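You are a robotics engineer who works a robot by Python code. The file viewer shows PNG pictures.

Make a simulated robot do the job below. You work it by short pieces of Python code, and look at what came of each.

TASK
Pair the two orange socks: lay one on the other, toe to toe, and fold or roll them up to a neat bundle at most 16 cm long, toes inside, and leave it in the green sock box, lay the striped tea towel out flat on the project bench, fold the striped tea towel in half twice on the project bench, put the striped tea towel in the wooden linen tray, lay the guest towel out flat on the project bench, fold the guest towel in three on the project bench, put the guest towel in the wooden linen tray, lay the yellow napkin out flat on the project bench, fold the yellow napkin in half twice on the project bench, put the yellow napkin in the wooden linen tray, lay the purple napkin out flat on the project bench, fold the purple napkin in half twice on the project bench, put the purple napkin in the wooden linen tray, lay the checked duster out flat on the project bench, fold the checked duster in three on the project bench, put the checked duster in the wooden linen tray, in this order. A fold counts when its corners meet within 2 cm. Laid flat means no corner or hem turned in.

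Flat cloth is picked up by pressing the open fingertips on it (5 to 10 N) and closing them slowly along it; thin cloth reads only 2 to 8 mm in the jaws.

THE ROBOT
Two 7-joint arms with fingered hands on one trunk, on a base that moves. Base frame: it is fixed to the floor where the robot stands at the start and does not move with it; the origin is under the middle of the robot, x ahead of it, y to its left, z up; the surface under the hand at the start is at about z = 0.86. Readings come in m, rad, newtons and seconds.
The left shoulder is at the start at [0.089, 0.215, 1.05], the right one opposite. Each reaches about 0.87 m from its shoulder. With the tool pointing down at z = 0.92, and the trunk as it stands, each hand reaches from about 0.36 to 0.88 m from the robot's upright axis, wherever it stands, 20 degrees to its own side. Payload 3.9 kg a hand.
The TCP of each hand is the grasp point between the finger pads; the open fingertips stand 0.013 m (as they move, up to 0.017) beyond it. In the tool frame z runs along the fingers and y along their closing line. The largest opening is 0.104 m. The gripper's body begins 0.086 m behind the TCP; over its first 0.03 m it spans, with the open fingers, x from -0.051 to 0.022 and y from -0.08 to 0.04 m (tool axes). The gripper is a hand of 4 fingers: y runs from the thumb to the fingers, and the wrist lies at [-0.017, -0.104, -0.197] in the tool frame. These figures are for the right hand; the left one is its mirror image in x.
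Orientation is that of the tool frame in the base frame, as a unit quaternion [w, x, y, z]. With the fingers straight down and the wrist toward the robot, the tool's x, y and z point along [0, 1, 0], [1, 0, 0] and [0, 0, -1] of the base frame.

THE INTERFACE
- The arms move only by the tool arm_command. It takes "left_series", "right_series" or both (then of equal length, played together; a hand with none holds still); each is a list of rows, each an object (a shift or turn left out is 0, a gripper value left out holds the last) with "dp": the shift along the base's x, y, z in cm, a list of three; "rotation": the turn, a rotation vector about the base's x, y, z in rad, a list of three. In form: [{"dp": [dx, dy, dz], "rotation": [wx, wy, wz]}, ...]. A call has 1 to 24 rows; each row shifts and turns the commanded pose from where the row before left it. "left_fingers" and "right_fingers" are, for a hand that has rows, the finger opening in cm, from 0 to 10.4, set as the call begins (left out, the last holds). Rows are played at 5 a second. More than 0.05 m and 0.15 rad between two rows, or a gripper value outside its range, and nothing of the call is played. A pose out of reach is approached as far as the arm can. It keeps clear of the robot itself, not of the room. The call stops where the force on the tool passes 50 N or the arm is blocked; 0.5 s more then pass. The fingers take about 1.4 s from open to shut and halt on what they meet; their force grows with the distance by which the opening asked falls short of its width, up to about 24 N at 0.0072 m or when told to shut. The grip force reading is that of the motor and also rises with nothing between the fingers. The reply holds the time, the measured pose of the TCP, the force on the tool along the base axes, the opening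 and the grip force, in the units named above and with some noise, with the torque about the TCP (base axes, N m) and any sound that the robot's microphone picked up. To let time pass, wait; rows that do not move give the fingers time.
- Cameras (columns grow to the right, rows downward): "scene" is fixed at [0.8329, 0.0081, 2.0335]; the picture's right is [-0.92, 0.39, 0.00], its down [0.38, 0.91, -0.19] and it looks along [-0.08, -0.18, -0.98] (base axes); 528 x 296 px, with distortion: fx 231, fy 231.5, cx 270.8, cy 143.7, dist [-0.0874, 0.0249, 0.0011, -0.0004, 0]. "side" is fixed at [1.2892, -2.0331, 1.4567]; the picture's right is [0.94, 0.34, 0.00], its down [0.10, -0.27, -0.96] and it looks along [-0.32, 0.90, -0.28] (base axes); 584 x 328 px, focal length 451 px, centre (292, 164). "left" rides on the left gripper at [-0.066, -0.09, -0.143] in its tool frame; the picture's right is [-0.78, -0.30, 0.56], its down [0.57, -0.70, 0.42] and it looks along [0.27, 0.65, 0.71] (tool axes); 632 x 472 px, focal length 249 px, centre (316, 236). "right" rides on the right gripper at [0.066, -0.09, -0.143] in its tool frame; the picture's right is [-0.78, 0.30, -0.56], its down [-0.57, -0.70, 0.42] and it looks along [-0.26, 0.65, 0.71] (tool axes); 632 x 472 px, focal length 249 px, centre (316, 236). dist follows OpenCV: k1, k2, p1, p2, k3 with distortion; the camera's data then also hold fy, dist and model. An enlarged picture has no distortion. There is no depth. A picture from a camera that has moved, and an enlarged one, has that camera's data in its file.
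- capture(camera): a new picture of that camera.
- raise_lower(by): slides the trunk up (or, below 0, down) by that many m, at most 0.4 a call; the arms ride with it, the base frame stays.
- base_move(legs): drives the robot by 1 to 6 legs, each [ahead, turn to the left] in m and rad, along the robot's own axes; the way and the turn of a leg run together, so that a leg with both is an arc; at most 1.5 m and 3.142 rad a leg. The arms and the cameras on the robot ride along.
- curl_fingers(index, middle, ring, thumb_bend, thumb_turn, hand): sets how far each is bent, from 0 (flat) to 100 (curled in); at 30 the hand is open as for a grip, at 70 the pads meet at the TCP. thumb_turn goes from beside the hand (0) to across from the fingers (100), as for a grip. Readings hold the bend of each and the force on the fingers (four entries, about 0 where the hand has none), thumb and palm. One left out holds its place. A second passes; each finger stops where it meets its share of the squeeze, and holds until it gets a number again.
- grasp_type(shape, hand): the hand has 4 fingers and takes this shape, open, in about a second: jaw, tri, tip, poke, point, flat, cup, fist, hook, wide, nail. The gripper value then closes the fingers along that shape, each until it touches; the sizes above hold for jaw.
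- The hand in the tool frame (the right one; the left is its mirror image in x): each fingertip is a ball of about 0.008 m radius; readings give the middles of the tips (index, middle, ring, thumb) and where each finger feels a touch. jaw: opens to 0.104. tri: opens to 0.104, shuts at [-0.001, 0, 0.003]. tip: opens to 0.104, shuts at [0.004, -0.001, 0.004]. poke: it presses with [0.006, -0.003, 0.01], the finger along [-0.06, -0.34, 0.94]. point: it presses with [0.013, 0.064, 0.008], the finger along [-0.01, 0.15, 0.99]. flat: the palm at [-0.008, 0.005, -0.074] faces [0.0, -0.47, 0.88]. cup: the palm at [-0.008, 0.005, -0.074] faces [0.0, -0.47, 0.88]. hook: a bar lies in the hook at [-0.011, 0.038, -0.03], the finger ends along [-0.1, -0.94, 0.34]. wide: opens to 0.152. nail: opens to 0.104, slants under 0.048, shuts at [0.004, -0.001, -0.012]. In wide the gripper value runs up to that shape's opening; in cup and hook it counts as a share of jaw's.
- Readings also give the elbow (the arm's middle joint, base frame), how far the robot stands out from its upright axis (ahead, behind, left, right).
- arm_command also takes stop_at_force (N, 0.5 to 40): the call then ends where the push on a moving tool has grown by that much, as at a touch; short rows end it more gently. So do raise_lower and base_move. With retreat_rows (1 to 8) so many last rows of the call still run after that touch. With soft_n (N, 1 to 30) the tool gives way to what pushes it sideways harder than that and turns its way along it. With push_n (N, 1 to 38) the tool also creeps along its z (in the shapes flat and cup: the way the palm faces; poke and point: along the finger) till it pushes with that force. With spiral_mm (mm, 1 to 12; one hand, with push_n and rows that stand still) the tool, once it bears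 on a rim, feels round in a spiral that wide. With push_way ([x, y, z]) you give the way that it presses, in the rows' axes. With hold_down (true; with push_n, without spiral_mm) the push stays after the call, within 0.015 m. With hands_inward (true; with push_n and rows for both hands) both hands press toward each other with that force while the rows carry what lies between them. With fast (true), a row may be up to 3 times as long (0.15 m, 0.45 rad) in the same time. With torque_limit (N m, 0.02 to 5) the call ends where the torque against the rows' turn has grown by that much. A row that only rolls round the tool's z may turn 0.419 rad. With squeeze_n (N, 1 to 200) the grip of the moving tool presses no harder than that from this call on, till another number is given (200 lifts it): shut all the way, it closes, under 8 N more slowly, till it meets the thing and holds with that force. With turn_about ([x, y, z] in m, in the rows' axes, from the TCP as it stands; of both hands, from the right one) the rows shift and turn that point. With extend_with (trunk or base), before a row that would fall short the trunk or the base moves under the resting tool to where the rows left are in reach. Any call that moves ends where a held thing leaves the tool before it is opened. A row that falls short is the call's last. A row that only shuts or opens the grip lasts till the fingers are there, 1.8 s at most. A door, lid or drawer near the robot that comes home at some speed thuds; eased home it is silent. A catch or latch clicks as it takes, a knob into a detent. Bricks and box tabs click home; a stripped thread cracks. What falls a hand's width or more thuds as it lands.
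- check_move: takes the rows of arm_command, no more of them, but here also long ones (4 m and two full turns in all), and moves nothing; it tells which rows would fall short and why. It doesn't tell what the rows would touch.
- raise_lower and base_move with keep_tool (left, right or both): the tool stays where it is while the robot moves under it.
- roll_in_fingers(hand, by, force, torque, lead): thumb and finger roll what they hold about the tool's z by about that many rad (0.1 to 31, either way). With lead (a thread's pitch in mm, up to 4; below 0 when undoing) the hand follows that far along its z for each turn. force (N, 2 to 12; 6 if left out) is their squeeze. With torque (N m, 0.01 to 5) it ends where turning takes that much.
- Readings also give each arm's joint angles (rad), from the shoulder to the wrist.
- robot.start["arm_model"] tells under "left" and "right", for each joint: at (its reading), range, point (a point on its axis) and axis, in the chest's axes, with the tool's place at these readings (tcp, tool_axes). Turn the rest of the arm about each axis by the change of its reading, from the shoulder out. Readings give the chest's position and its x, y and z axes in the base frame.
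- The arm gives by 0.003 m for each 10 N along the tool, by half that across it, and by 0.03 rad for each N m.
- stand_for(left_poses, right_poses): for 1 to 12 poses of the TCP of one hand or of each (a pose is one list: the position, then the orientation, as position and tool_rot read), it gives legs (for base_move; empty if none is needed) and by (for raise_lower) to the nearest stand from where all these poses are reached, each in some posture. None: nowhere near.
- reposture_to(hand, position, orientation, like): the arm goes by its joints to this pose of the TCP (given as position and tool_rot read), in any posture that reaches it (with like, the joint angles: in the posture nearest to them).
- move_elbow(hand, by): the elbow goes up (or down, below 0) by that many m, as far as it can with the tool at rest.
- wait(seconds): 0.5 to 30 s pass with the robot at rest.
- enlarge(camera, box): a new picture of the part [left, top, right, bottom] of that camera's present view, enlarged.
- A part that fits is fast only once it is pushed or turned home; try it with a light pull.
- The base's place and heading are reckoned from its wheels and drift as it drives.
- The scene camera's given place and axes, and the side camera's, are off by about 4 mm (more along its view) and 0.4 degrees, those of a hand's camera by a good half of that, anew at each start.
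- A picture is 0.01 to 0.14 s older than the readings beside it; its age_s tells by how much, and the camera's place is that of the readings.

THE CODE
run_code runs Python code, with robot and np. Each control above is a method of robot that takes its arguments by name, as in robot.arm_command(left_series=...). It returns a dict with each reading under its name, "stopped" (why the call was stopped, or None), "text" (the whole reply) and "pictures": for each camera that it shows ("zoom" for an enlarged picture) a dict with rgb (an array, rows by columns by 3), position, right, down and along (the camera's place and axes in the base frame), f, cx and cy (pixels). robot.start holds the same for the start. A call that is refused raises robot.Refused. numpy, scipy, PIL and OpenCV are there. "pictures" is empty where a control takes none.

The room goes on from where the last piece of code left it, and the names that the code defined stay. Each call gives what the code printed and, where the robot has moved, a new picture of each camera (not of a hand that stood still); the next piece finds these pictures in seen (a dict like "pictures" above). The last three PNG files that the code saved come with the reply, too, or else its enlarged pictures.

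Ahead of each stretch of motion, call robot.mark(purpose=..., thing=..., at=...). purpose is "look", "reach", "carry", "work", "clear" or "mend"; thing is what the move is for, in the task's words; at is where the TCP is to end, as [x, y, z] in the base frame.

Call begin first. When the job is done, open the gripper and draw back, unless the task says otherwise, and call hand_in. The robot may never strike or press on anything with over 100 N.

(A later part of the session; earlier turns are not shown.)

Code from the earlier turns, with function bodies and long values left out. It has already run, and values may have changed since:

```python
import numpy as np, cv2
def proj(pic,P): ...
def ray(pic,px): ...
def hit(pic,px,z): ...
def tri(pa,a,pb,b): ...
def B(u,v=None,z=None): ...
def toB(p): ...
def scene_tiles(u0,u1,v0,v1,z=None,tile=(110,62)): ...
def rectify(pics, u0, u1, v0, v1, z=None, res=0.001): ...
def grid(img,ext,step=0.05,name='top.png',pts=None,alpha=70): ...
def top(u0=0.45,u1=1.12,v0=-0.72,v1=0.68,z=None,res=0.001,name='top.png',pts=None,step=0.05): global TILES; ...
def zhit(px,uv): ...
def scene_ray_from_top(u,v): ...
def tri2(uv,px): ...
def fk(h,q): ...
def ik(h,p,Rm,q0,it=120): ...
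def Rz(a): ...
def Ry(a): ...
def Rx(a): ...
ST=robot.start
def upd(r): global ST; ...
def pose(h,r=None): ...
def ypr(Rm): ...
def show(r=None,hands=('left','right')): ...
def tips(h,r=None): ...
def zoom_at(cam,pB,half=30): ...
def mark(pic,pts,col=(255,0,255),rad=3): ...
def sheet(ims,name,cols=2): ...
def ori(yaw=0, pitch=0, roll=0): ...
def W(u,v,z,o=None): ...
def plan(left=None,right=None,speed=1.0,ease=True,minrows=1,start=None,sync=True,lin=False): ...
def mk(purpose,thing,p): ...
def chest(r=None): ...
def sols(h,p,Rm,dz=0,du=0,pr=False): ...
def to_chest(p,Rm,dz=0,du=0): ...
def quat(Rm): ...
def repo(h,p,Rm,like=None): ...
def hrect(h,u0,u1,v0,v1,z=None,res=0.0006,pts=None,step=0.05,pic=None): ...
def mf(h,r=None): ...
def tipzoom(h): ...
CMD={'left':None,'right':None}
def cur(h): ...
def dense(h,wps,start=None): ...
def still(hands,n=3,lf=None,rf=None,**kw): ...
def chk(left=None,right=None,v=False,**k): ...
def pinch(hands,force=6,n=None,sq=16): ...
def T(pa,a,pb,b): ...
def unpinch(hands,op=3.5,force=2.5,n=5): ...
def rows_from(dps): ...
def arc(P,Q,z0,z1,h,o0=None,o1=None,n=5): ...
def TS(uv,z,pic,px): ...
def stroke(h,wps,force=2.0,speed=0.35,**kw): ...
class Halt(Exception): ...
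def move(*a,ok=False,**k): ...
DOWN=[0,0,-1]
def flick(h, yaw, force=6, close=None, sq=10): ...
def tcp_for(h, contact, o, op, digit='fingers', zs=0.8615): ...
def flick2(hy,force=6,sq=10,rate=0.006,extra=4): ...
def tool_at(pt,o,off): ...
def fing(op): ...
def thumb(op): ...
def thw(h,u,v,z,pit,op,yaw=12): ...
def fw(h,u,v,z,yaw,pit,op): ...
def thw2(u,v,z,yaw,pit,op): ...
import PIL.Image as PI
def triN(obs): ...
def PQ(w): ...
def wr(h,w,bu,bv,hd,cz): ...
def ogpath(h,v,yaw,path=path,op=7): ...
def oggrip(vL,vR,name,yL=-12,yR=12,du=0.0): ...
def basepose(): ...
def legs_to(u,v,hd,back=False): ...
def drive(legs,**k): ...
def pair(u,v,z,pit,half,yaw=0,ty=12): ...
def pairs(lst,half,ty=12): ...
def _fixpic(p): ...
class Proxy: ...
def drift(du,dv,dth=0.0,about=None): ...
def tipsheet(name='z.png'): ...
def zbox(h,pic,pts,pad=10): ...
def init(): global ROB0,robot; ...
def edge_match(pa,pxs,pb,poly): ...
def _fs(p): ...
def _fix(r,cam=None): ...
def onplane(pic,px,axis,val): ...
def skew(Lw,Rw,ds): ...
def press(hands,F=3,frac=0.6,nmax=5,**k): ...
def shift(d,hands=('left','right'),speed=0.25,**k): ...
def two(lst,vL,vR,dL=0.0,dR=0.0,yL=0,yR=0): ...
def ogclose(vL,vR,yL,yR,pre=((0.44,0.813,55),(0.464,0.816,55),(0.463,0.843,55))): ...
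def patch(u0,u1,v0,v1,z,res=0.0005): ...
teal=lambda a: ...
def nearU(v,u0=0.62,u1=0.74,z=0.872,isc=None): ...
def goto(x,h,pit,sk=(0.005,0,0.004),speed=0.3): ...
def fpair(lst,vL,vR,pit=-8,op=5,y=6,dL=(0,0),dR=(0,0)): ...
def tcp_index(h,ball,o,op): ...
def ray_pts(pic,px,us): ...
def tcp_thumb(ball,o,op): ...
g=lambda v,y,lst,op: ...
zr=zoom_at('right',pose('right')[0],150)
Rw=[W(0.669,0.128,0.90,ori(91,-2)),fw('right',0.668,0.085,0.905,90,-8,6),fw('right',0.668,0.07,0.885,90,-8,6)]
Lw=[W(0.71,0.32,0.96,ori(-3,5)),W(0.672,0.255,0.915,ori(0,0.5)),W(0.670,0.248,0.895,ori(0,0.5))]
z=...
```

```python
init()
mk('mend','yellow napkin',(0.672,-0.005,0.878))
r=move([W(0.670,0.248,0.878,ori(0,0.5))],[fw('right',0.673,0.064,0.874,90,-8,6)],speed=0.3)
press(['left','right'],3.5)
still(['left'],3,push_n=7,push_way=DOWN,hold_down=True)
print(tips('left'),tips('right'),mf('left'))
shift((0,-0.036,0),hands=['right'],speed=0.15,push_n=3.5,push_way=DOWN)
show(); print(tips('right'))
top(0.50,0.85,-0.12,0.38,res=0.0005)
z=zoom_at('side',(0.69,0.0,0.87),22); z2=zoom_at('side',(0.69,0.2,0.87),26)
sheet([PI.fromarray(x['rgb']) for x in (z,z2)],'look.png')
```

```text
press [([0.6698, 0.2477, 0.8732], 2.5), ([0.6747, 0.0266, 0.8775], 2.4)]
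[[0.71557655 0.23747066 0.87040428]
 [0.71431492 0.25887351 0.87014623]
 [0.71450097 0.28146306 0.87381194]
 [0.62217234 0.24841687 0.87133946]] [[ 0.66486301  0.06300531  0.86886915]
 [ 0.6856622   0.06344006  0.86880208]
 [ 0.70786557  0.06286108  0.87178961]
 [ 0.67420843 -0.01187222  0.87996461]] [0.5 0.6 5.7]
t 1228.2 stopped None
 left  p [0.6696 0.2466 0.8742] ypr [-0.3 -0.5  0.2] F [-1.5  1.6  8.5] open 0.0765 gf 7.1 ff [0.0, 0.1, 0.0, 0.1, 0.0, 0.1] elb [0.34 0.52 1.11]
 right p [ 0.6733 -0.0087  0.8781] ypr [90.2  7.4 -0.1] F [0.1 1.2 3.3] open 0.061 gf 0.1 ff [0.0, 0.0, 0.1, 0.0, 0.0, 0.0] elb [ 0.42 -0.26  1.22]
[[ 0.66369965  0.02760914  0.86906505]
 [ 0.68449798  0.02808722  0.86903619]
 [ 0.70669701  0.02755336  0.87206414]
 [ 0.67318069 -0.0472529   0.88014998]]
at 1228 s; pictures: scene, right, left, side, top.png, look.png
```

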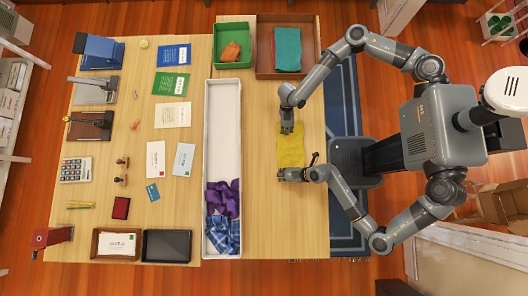

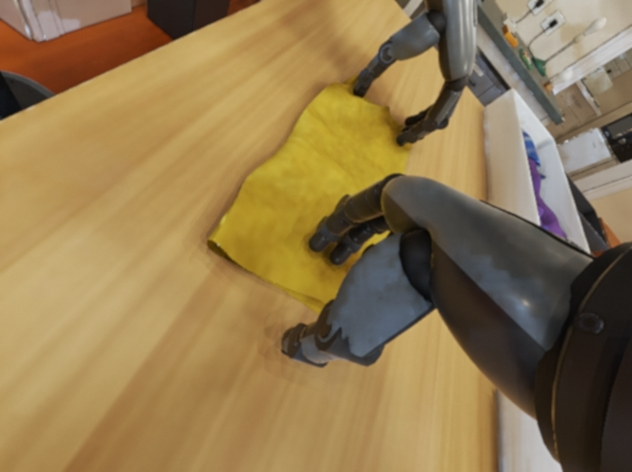

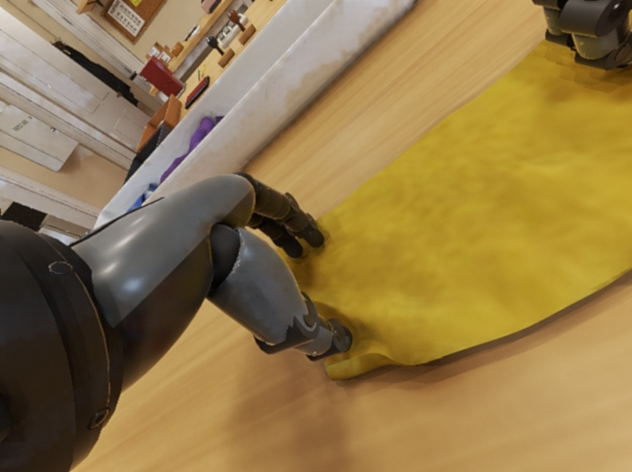

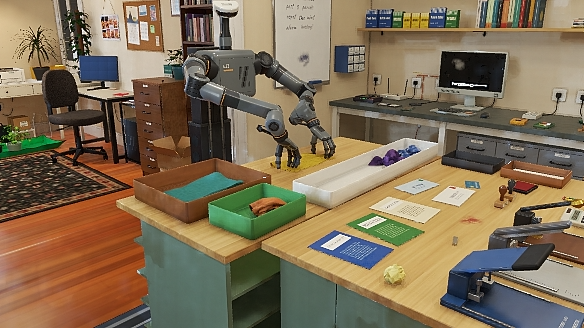

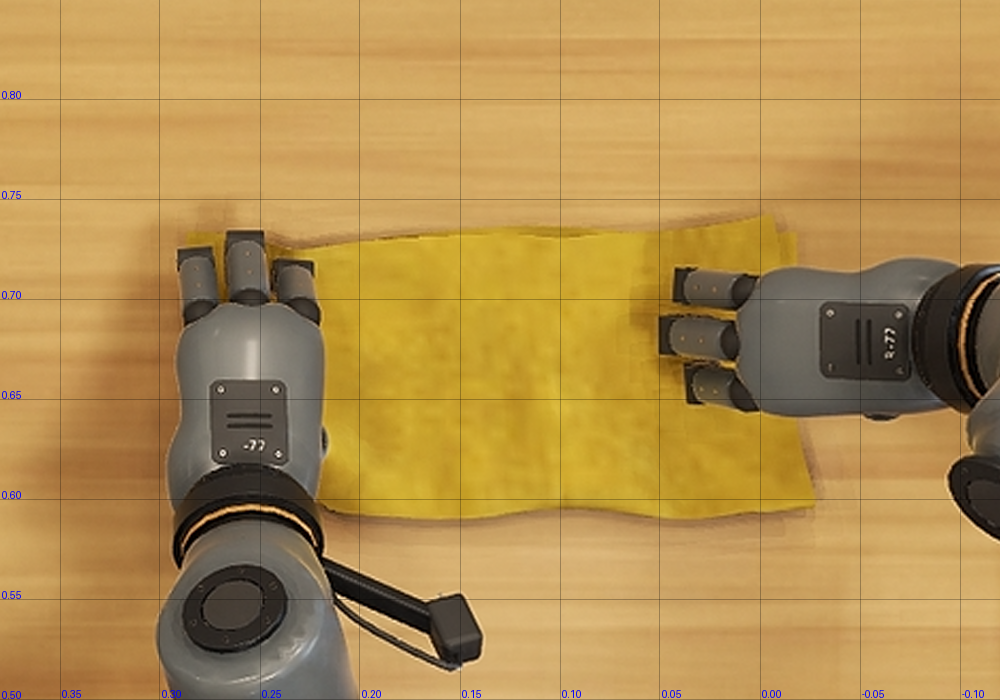

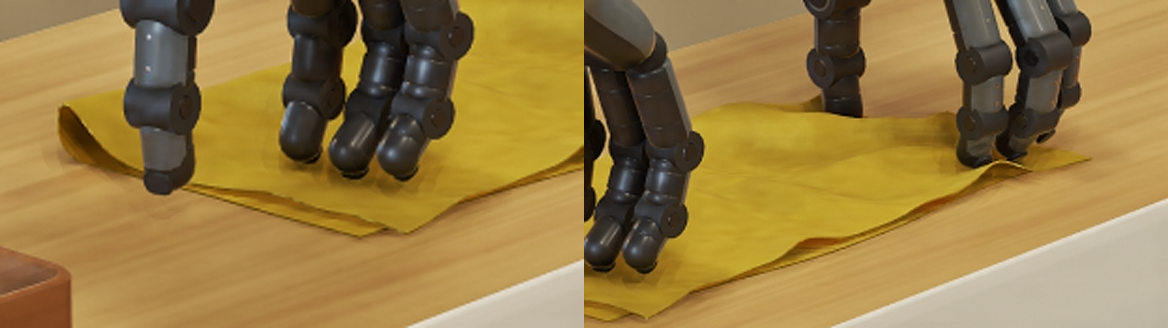

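```python
init()
def rigid(hands,c0,c1,ang,n=6):
    out={}
    for h in hands:
        p,R=pose(h); ws=[]
        for i in range(1,n+1):
            f=i/n; Q=Rz(ang*f); c=np.array([*(np.array(c0)*(1-f)+np.array(c1)*f),0.0]); d=p-np.array([*c0,0.0])
            ws.append(W(*(c+Q@d),Q@R))
        out[h]=ws
    return out.get('left'),out.get('right')
CMD['left']=CMD['right']=None
Lw,Rw=rigid(['left','right'],(0.668,0.135),(0.596,0.135),-90)
print(Lw[-1][0],Rw[-1][0])
if chk(Lw,Rw):
    mk('work','yellow napkin',Rw[-1][0])
    r=move(Lw,Rw,speed=0.4,push_n=3.5,push_way=DOWN)
    show(); print(tips('left'),tips('right'))
    top(0.40,0.85,-0.12,0.38,res=0.0006)
    z=zoom_at('side',(0.58,0.1,0.87),38); zr=zoom_at('right',(0.47,0.14,0.86),150)
    sheet([PI.fromarray(x['rgb']) for x in (z,zr)],'look.png')
```

```text
[0.70762554 0.13339401 0.8742    ] [0.45230258 0.12966794 0.8781    ]
t 1235.6 stopped None
 left  p [0.7089 0.1342 0.8734] ypr [-90.   -0.7   0.4] F [0.2 1.2 5.3] open 0.0499 gf 0.5 ff [0.1, 0.0, 0.1, 0.0, 0.0, 0.0] elb [0.44 0.42 1.16]
 right p [0.4542 0.1269 0.8794] ypr [0.  7.5 0.1] F [ 1.5 -0.5  4.1] open 0.0615 gf 0.1 ff [0.0, 0.0, 0.0, 0.1, 0.1, 0.0] elb [ 0.34 -0.24  1.07]
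[[0.69897699 0.10424651 0.87032048]
 [0.7199766  0.10145545 0.87059705]
 [0.7410577  0.1078947  0.87315497]
 [0.71015797 0.16974756 0.86974764]] [[0.49054859 0.13645705 0.87026837]
 [0.49095633 0.11565733 0.87019517]
 [0.49035722 0.09345401 0.87317913]
 [0.41569086 0.12720546 0.88157406]]
at 1236 s; pictures: scene, right, left, side, top.png, look.png
```

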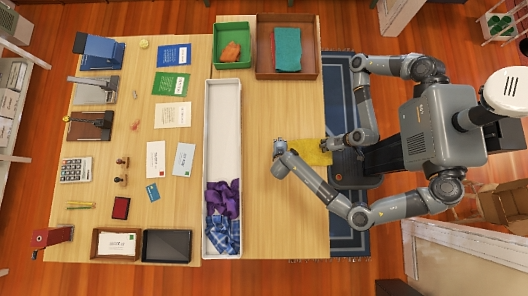

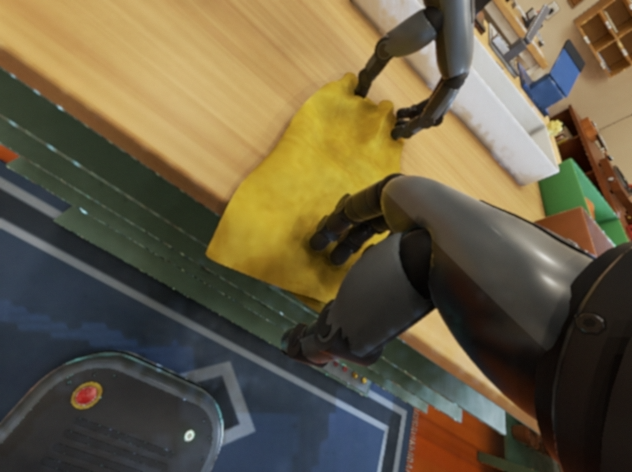

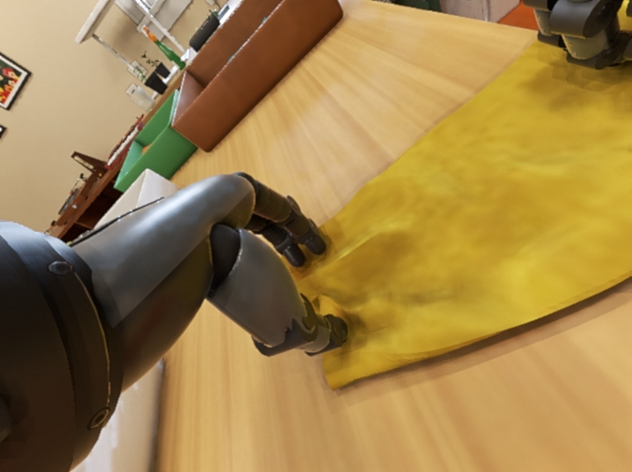

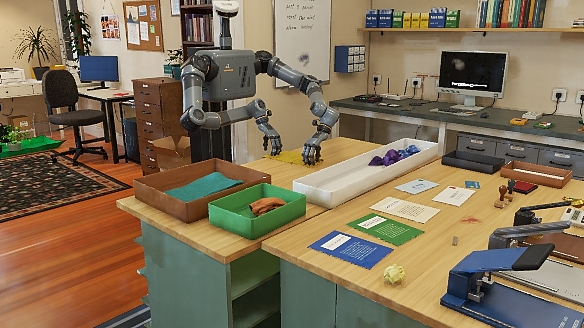

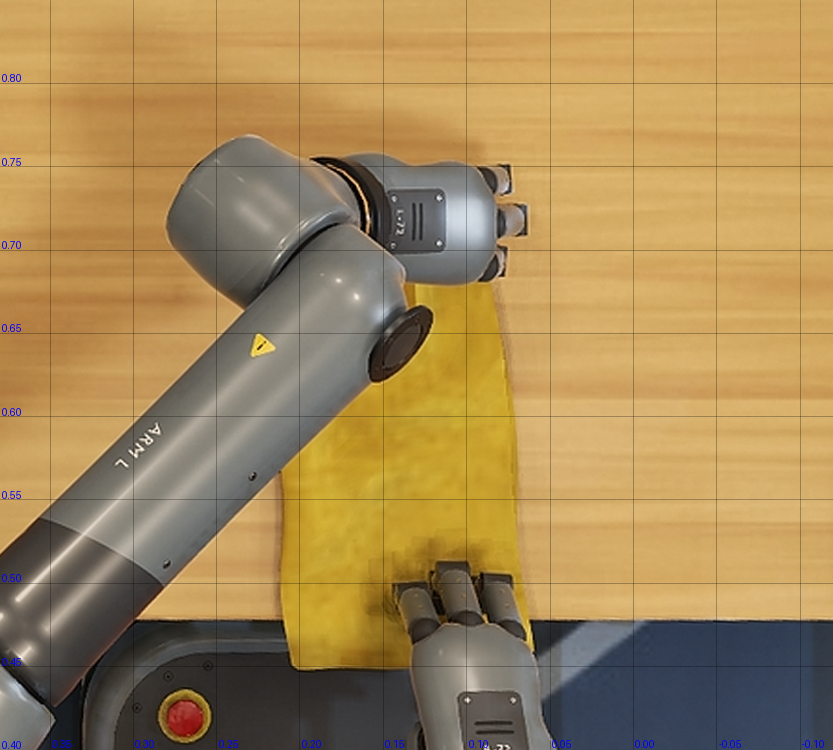

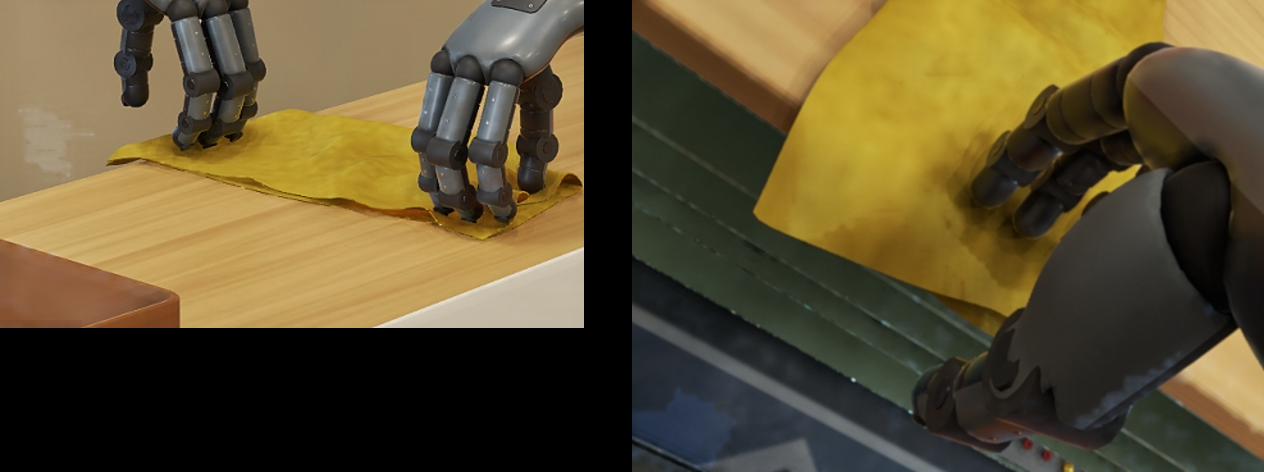

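```python
init()
mk('mend','yellow napkin',pose('left')[0])
still(['left'],5,push_n=3.5,push_way=DOWN,lf=8.4)
print(ST['left_opening'],tips('left'))
CMD['left']=CMD['right']=None
p,R=pose('left')
Lw=[W(p[0],p[1],0.905,R),W(0.62,0.27,0.97,ori(-45,10))]
if chk(Lw,None):
    mk('reach','yellow napkin',Lw[-1][0])
    r=move(Lw,None,speed=0.6)
    show()
    top(0.40,0.85,-0.12,0.38,res=0.0006)
    z=zoom_at('side',(0.70,0.12,0.87),22); zr=zoom_at('right',(0.72,0.13,0.86),60)
    sheet([PI.fromarray(x['rgb']) for x in (z,zr)],'look.png')
```

```text
0.0856 [[0.69675641 0.08338737 0.86967299]
 [0.71795681 0.08529186 0.86959473]
 [0.74203873 0.08443793 0.87227836]
 [0.70762278 0.18579484 0.86922395]]
t 1241.2 stopped None
 left  p [0.6202 0.2719 0.9683] ypr [-45.1  -9.9  -0.3] F [ 0.8  0.1 -0.3] open 0.0847 gf 0.0 ff [0.1, 0.0, 0.0, 0.0, 0.0, 0.1] elb [0.29 0.61 1.23]
 right p [0.4534 0.1278 0.8787] ypr [0.  7.6 0.2] F [ 0.4 -0.9  4.2] open 0.0616 gf 0.1 ff [0.0, 0.0, 0.1, 0.0, 0.0, 0.0] elb [ 0.34 -0.24  1.07]
at 1241 s; pictures: scene, left, side, top.png, look.png
```

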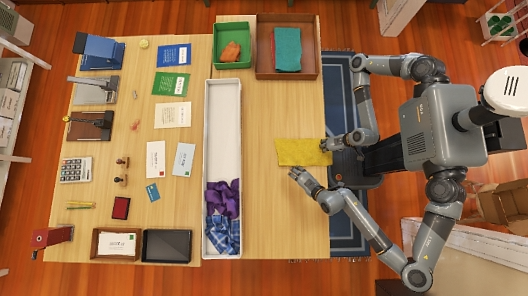

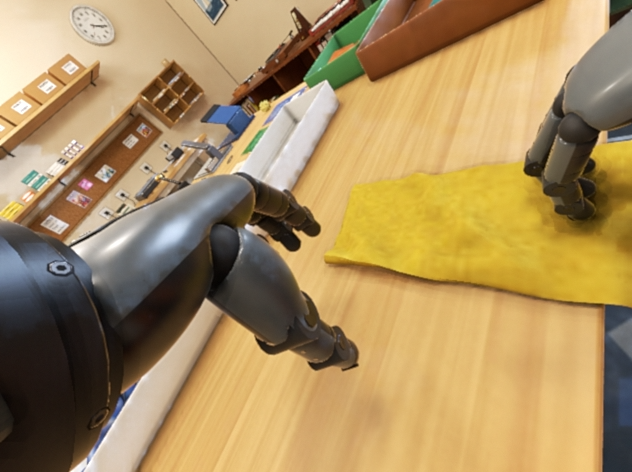

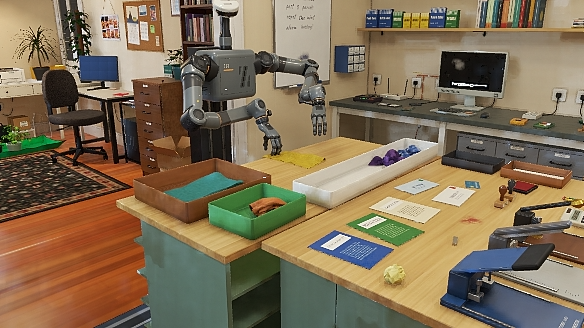

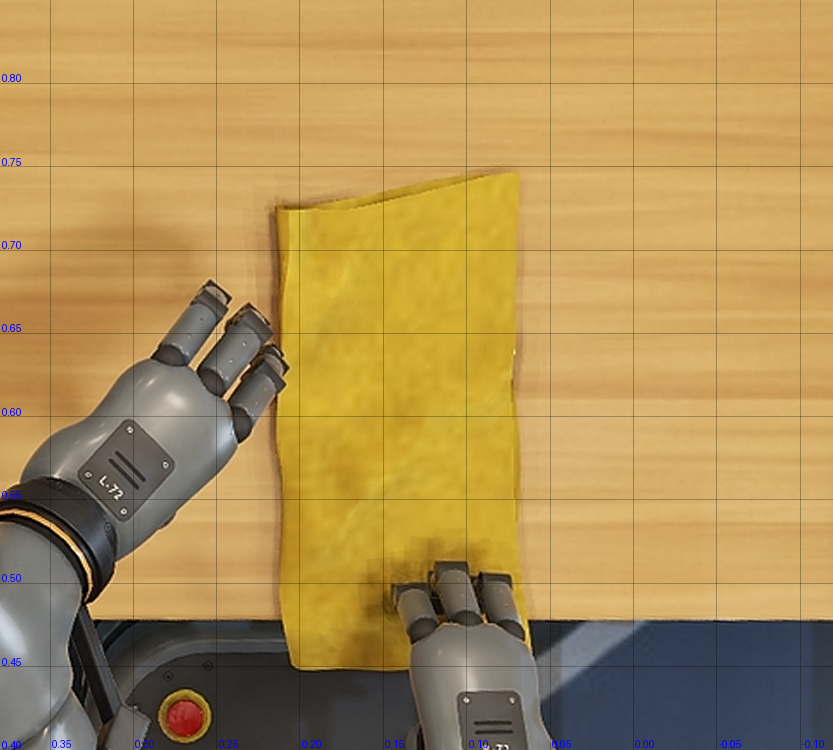

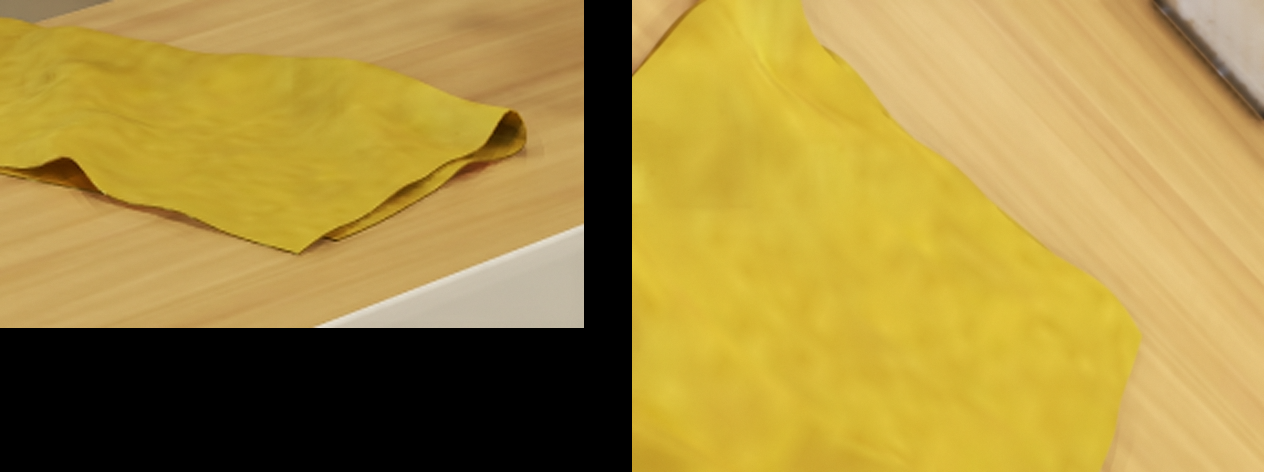

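```python
init()
def thw3(u,v,z,pit,rol,op,yaw=0): o=ori(yaw,pit,rol); return (tool_at((u,v,z),o,thumb(op)),o)
print(onplane(z,(335,240),2,0.861),onplane(z,(300,252),2,0.863))
vL,vR=0.188,0.078
CMD['left']=CMD['right']=None
pR=[(0.414,0.118,0.900,-4,3),(0.405,0.09,0.882,18,14),(0.403,vR,0.838,42,22),(0.44,vR,0.808,54,22),(0.467,vR,0.812,55,22)]
pL=[(0.47,0.29,0.93,15,-10,-22),(0.405,0.24,0.885,25,-18,-5),(0.403,vL+0.005,0.838,42,-22,0),(0.44,vL,0.808,54,-22,0),(0.467,vL,0.812,55,-22,0)]
Rw=[thw3(u,v,z_,p,ro,7) for u,v,z_,p,ro in pR]; Lw=[thw3(u,v,z_,p,ro,7,y) for u,v,z_,p,ro,y in pL]
fold=[(0.475,0.883,55),(0.489,0.915,48),(0.528,0.955,33),(0.573,0.988,15),(0.622,0.985,-5),(0.665,0.955,-20),(0.695,0.912,-30),(0.715,0.89,-40)]
ok=chk(Lw+[W(u,vL,z_,ori(0,p,-22)) for u,z_,p in fold],Rw+[W(u,vR,z_,ori(0,p,22)) for u,z_,p in fold],v=True)
```

```text
[0.741 0.092 0.861] [0.746 0.069 0.863]
25 rows: every row is in reach
at 1241 s; pictures: scene, side
```

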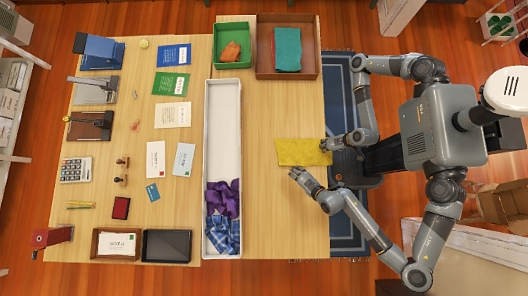

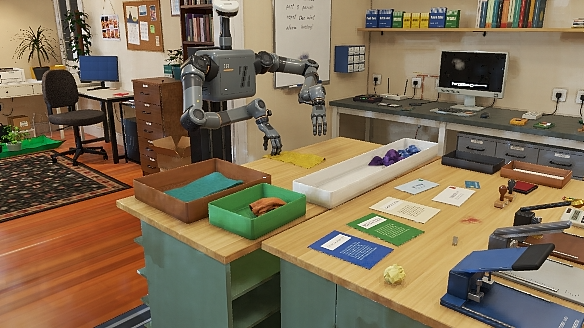

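```python
init()
z=zoom_at('side',(0.74,0.085,0.865),9); z2=zoom_at('side',(0.73,0.15,0.868),14)
zs=zoom_at('scene',(0.735,0.12,0.863),12); zl=zoom_at('left',(0.735,0.11,0.863),45)
sheet([PI.fromarray(x['rgb']) for x in (z,z2,zs,zl)],'look.png')
```

```text
at 1241 s; pictures: look.png
```

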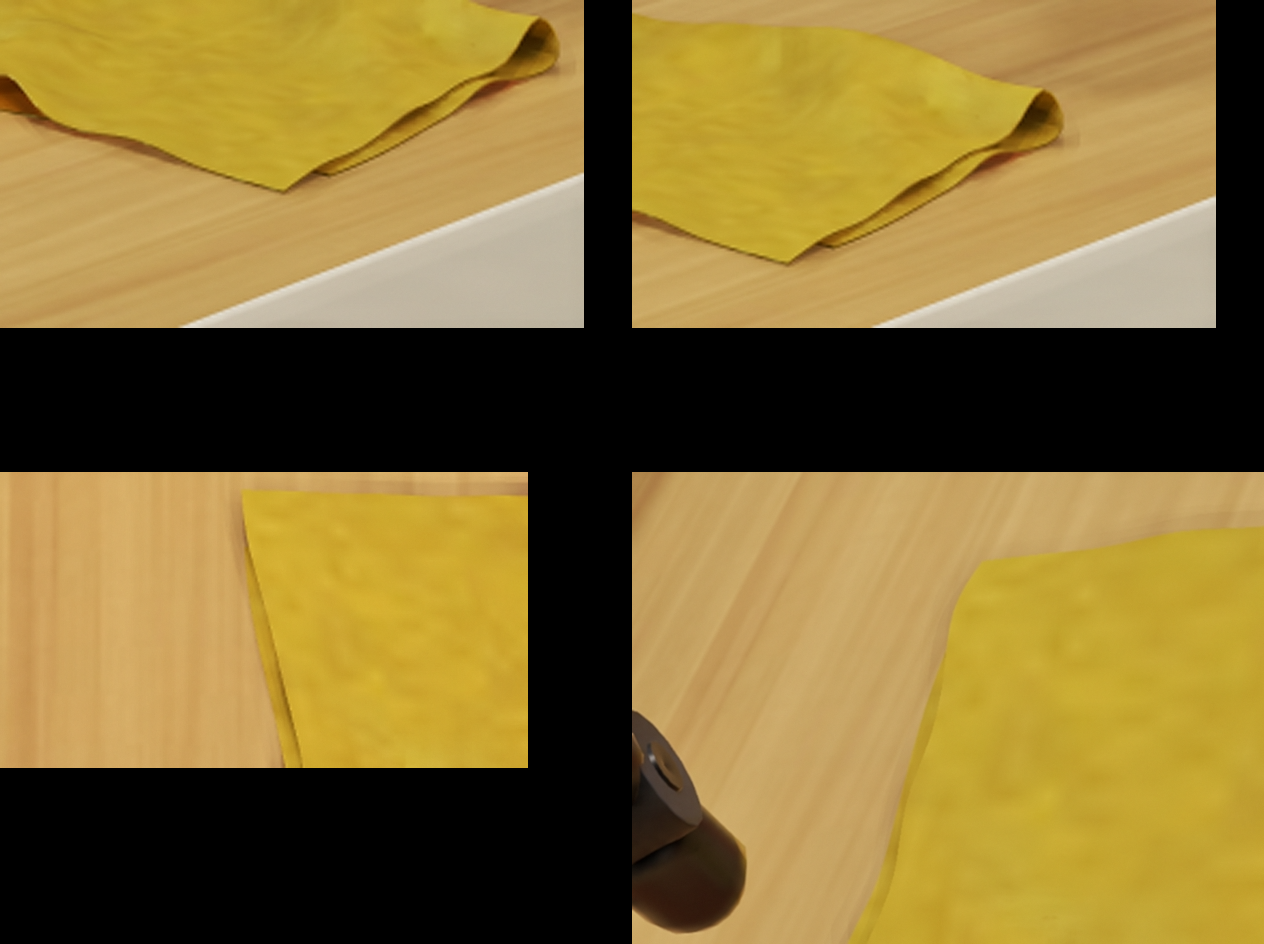

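```python
init()
print('top',T(z,(285,191),zs,(243,19)))
print('bottom',edge_match(z,[(329,175)],zs,[(243,40),(246,80),(255,130),(268,200),(284,295)]))
for zz in (0.861,0.862,0.863,0.864): print(zz,onplane(z,(285,191),2,zz),onplane(z,(329,175),2,zz))
print([onplane(zs,p,2,0.862) for p in ((243,19),(245,70),(255,130),(284,295))])
```

```text
top (array([0.746, 0.069, 0.863]), np.float64(0.0007))
bottom [[0.745 0.088 0.863]]
0.861 [0.742 0.073 0.861] [0.741 0.093 0.861]
0.862 [0.744 0.071 0.862] [0.743 0.09  0.862]
0.863 [0.746 0.068 0.863] [0.745 0.088 0.863]
0.864 [0.748 0.066 0.864] [0.747 0.085 0.864]
[array([0.746, 0.069, 0.862]), array([0.745, 0.088, 0.862]), array([0.742, 0.11 , 0.862]), array([0.732, 0.17 , 0.862])]
at 1241 s; pictures: none, as the robot has not moved
```

```python
init()
CMD['left']=CMD['right']=None
Lw=[fw('left',0.715,0.095,0.92,-85,-6,6),fw('left',0.727,0.0745,0.8735,-90,-8,6)]
if chk(Lw,None):
    mk('mend','yellow napkin',Lw[-1][0])
    r=move(Lw,None,speed=0.55,lf=6)
    press(['left'],2.5)
    print(tips('left'))
    shift((0,0.014,0),hands=['left'],speed=0.1,push_n=2.5,push_way=DOWN)
    print(tips('left'))
    z=zoom_at('side',(0.73,0.11,0.868),14); zl=zoom_at('left',(0.735,0.10,0.863),90)
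    sheet([PI.fromarray(x['rgb']) for x in (z,zl)],'look.png')
```

```text
press [([0.7275, 0.1111, 0.8796], 2.3)]
[[0.71777328 0.07438099 0.87018813]
 [0.7391754  0.07398927 0.87031395]
 [0.76016923 0.07254961 0.87352117]
 [0.72721102 0.14892364 0.88196529]]
[[0.71780485 0.08849142 0.86912185]
 [0.73920723 0.08810269 0.869206  ]
 [0.76020749 0.08666719 0.87237278]
 [0.72725528 0.16304006 0.88085082]]
at 1249 s; pictures: scene, left, side, look.png
```

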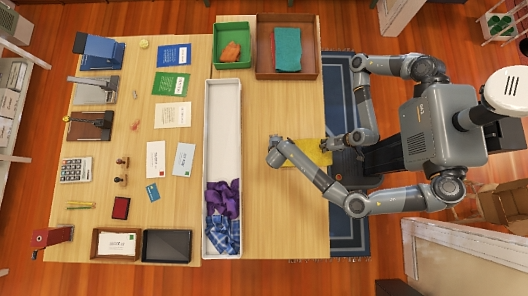

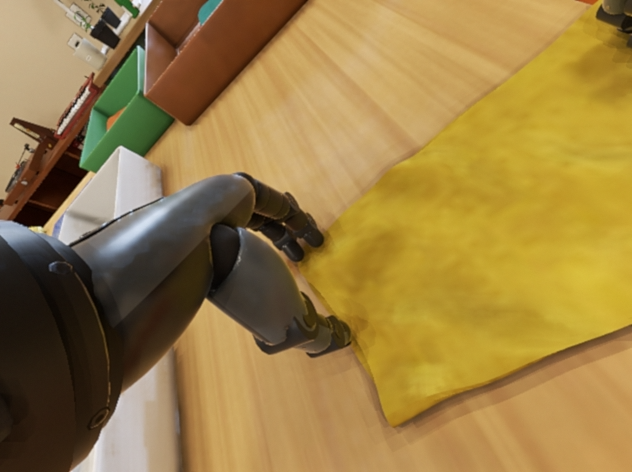

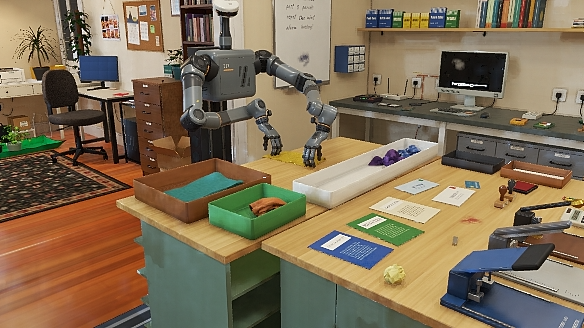

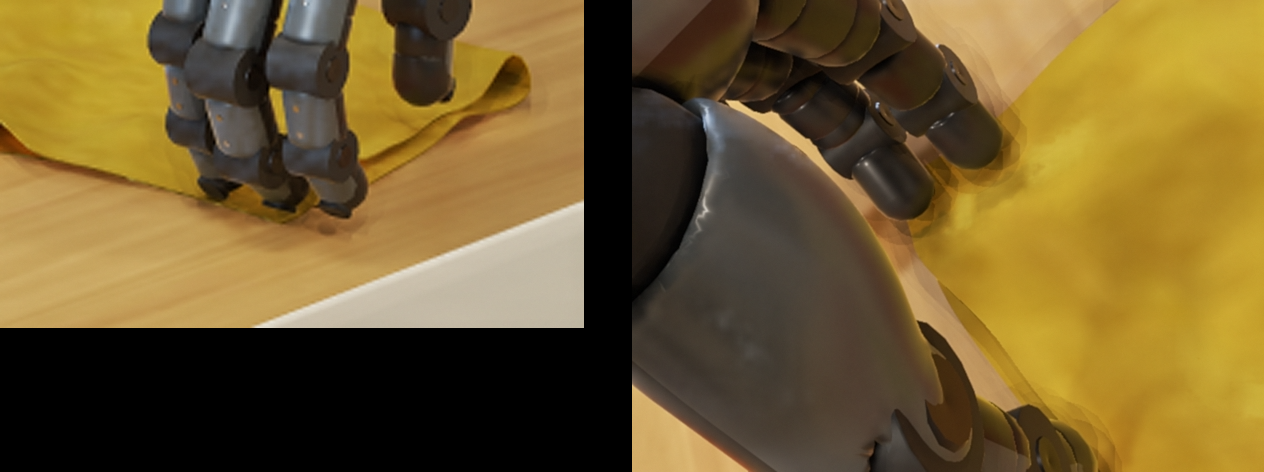

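```python
init()
CMD['left']=None
p,R=pose('left')
Lw=[W(p[0],p[1]+0.003,0.905,R),W(0.60,0.27,0.96,ori(-45,10))]
mk('reach','yellow napkin',Lw[-1][0])
r=move(Lw,None,speed=0.6,lf=7)
top(0.40,0.85,-0.12,0.38,res=0.0006)
z=zoom_at('side',(0.74,0.085,0.865),9); zs=zoom_at('scene',(0.735,0.12,0.863),12)
sheet([PI.fromarray(x['rgb']) for x in (z,zs)],'look.png')
```

```text
at 1252 s; pictures: scene, left, side, top.png, look.png
```

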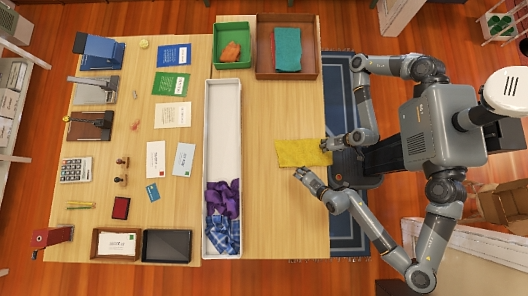

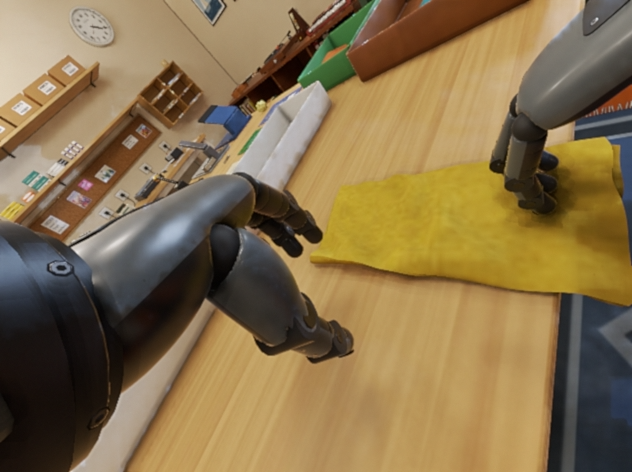

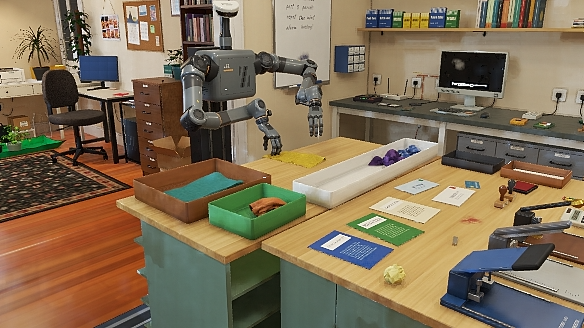

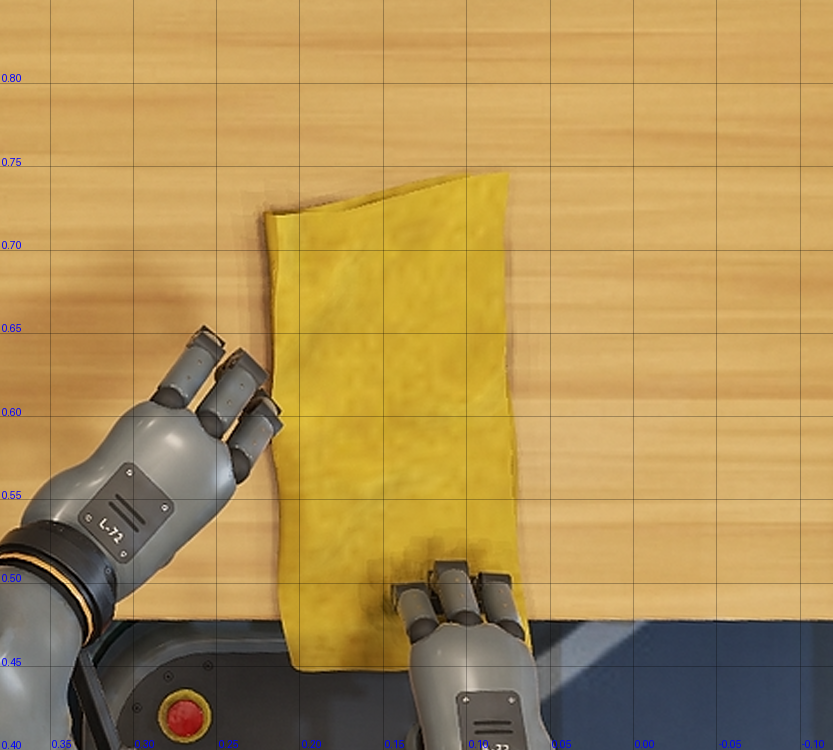

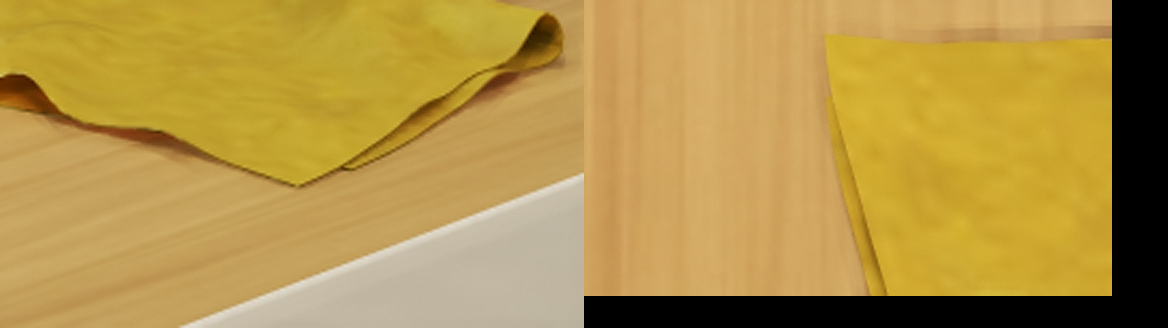

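```python
init()
CMD['left']=None
Lw=[fw('left',0.715,0.10,0.915,-85,0,7),fw('left',0.727,0.081,0.8735,-90,0.3,7)]
if chk(Lw,None):
    mk('mend','yellow napkin',Lw[-1][0])
    r=move(Lw,None,speed=0.55)
    press(['left'],4)
    print(tips('left'),ST['left_bend'],ST['left_opening'])
    z=zoom_at('side',(0.73,0.11,0.868),14); zl=zoom_at('left',(0.735,0.11,0.863),100)
    sheet([PI.fromarray(x['rgb']) for x in (z,zl)],'look.png')
```

```text
press [([0.7278, 0.1232, 0.8727], 3.7)]
[[0.71687168 0.08100066 0.86919693]
 [0.73877488 0.080257   0.86887   ]
 [0.76126225 0.08193134 0.87153172]
 [0.72773875 0.16743474 0.86985741]] [43.0, 43.0, 43.0, 42.0, 99.0] 0.0713
at 1257 s; pictures: scene, left, side, look.png
```

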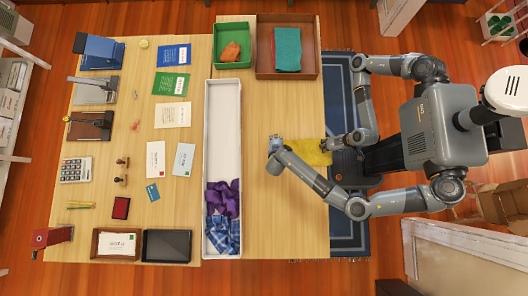

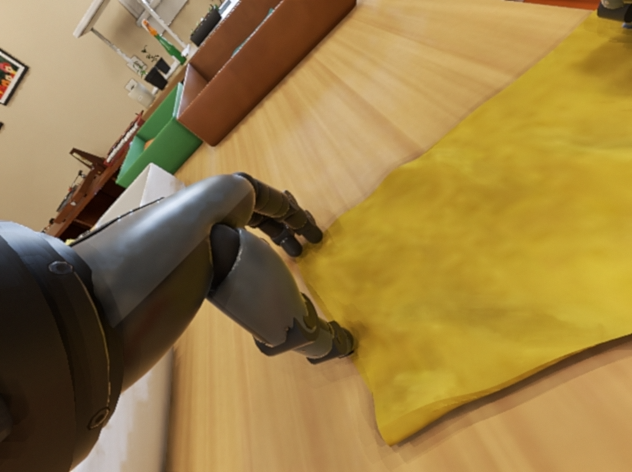

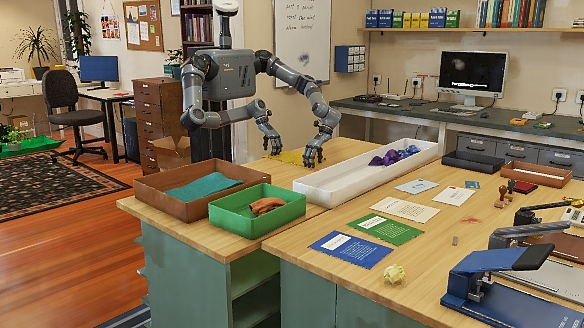

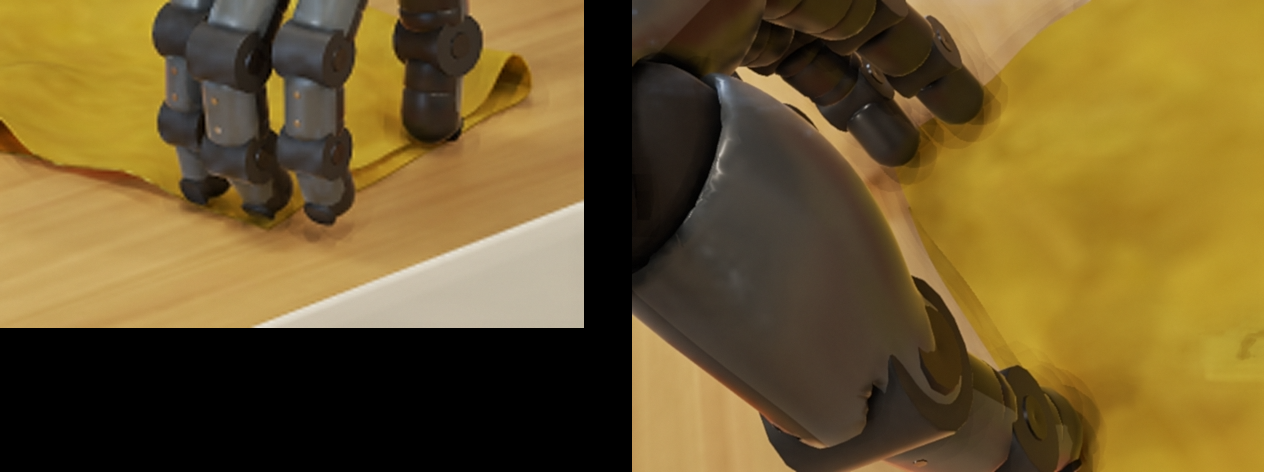

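```python
init()
mk('mend','yellow napkin',pose('left')[0])
r=robot.curl_fingers(index=56,middle=57,hand='left'); upd(r)
show(hands=['left']); print(tips('left'),ST['left_bend'])
z=zoom_at('side',(0.73,0.11,0.868),14); zl=zoom_at('left',(0.735,0.11,0.863),100)
sheet([PI.fromarray(x['rgb']) for x in (z,zl)],'look.png')
```

```text
t 1257.7 stopped None
 left  p [0.7282 0.1224 0.8732] ypr [-89.8  -0.6   0.1] F [-0.2 -0.5  4.6] open 0.0563 gf 0.1 ff [0.0, 0.0, 0.0, 0.0, 0.0, 0.0] elb [0.45 0.39 1.17]
[[0.71977285 0.09616222 0.86974035]
 [0.73867381 0.09551669 0.87018421]
 [0.76160859 0.08109628 0.8721711 ]
 [0.72908685 0.16588892 0.86957573]] [55.0, 56.0, 43.0, 44.0, 99.0]
at 1258 s; pictures: scene, left, side, look.png
```

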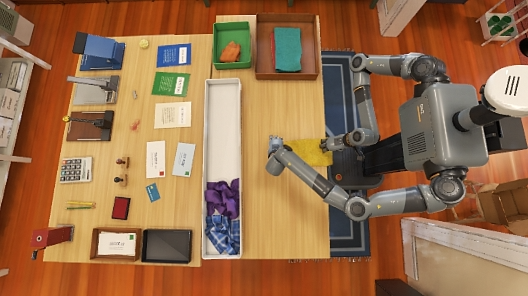

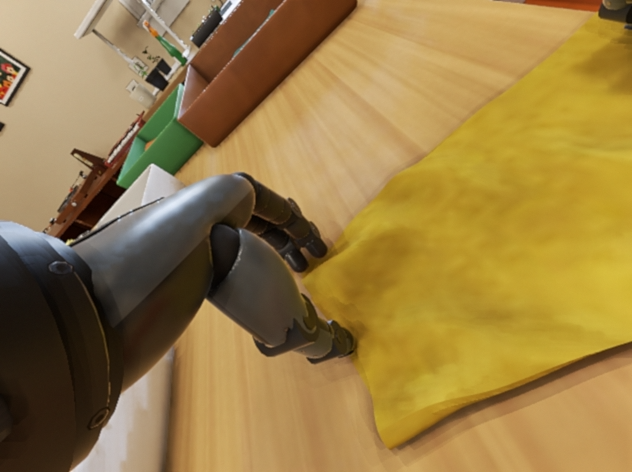

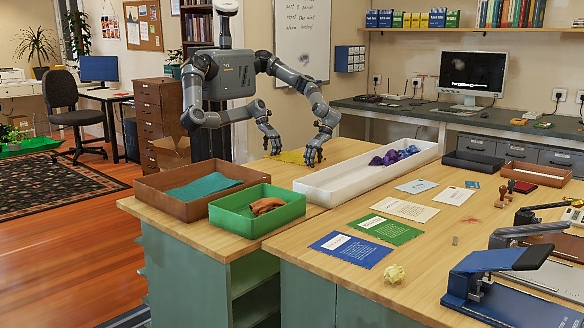

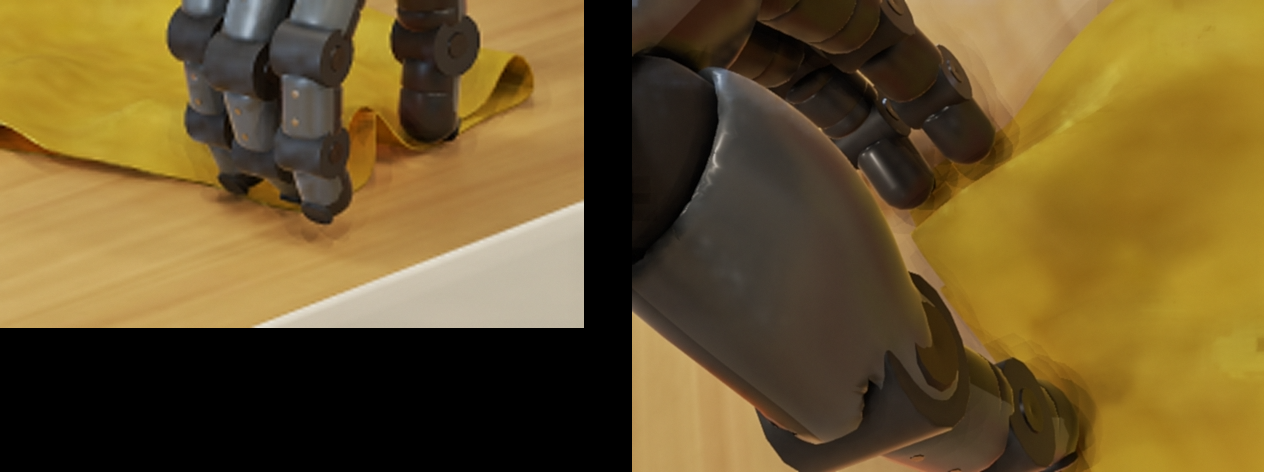

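```python
init()
z=zoom_at('side',(0.74,0.115,0.87),6); zr=zoom_at('right',(0.73,0.11,0.868),40); zs=zoom_at('scene',(0.74,0.11,0.863),12)
sheet([PI.fromarray(x['rgb']).resize((x['rgb'].shape[1],x['rgb'].shape[0])) for x in (z,zr,zs)],'look.png')
im=PI.fromarray(z['rgb']).crop((180,60,440,260)).resize((1040,800),PI.LANCZOS); im.save('big.png')
```

```text
at 1258 s; pictures: look.png, big.png
```

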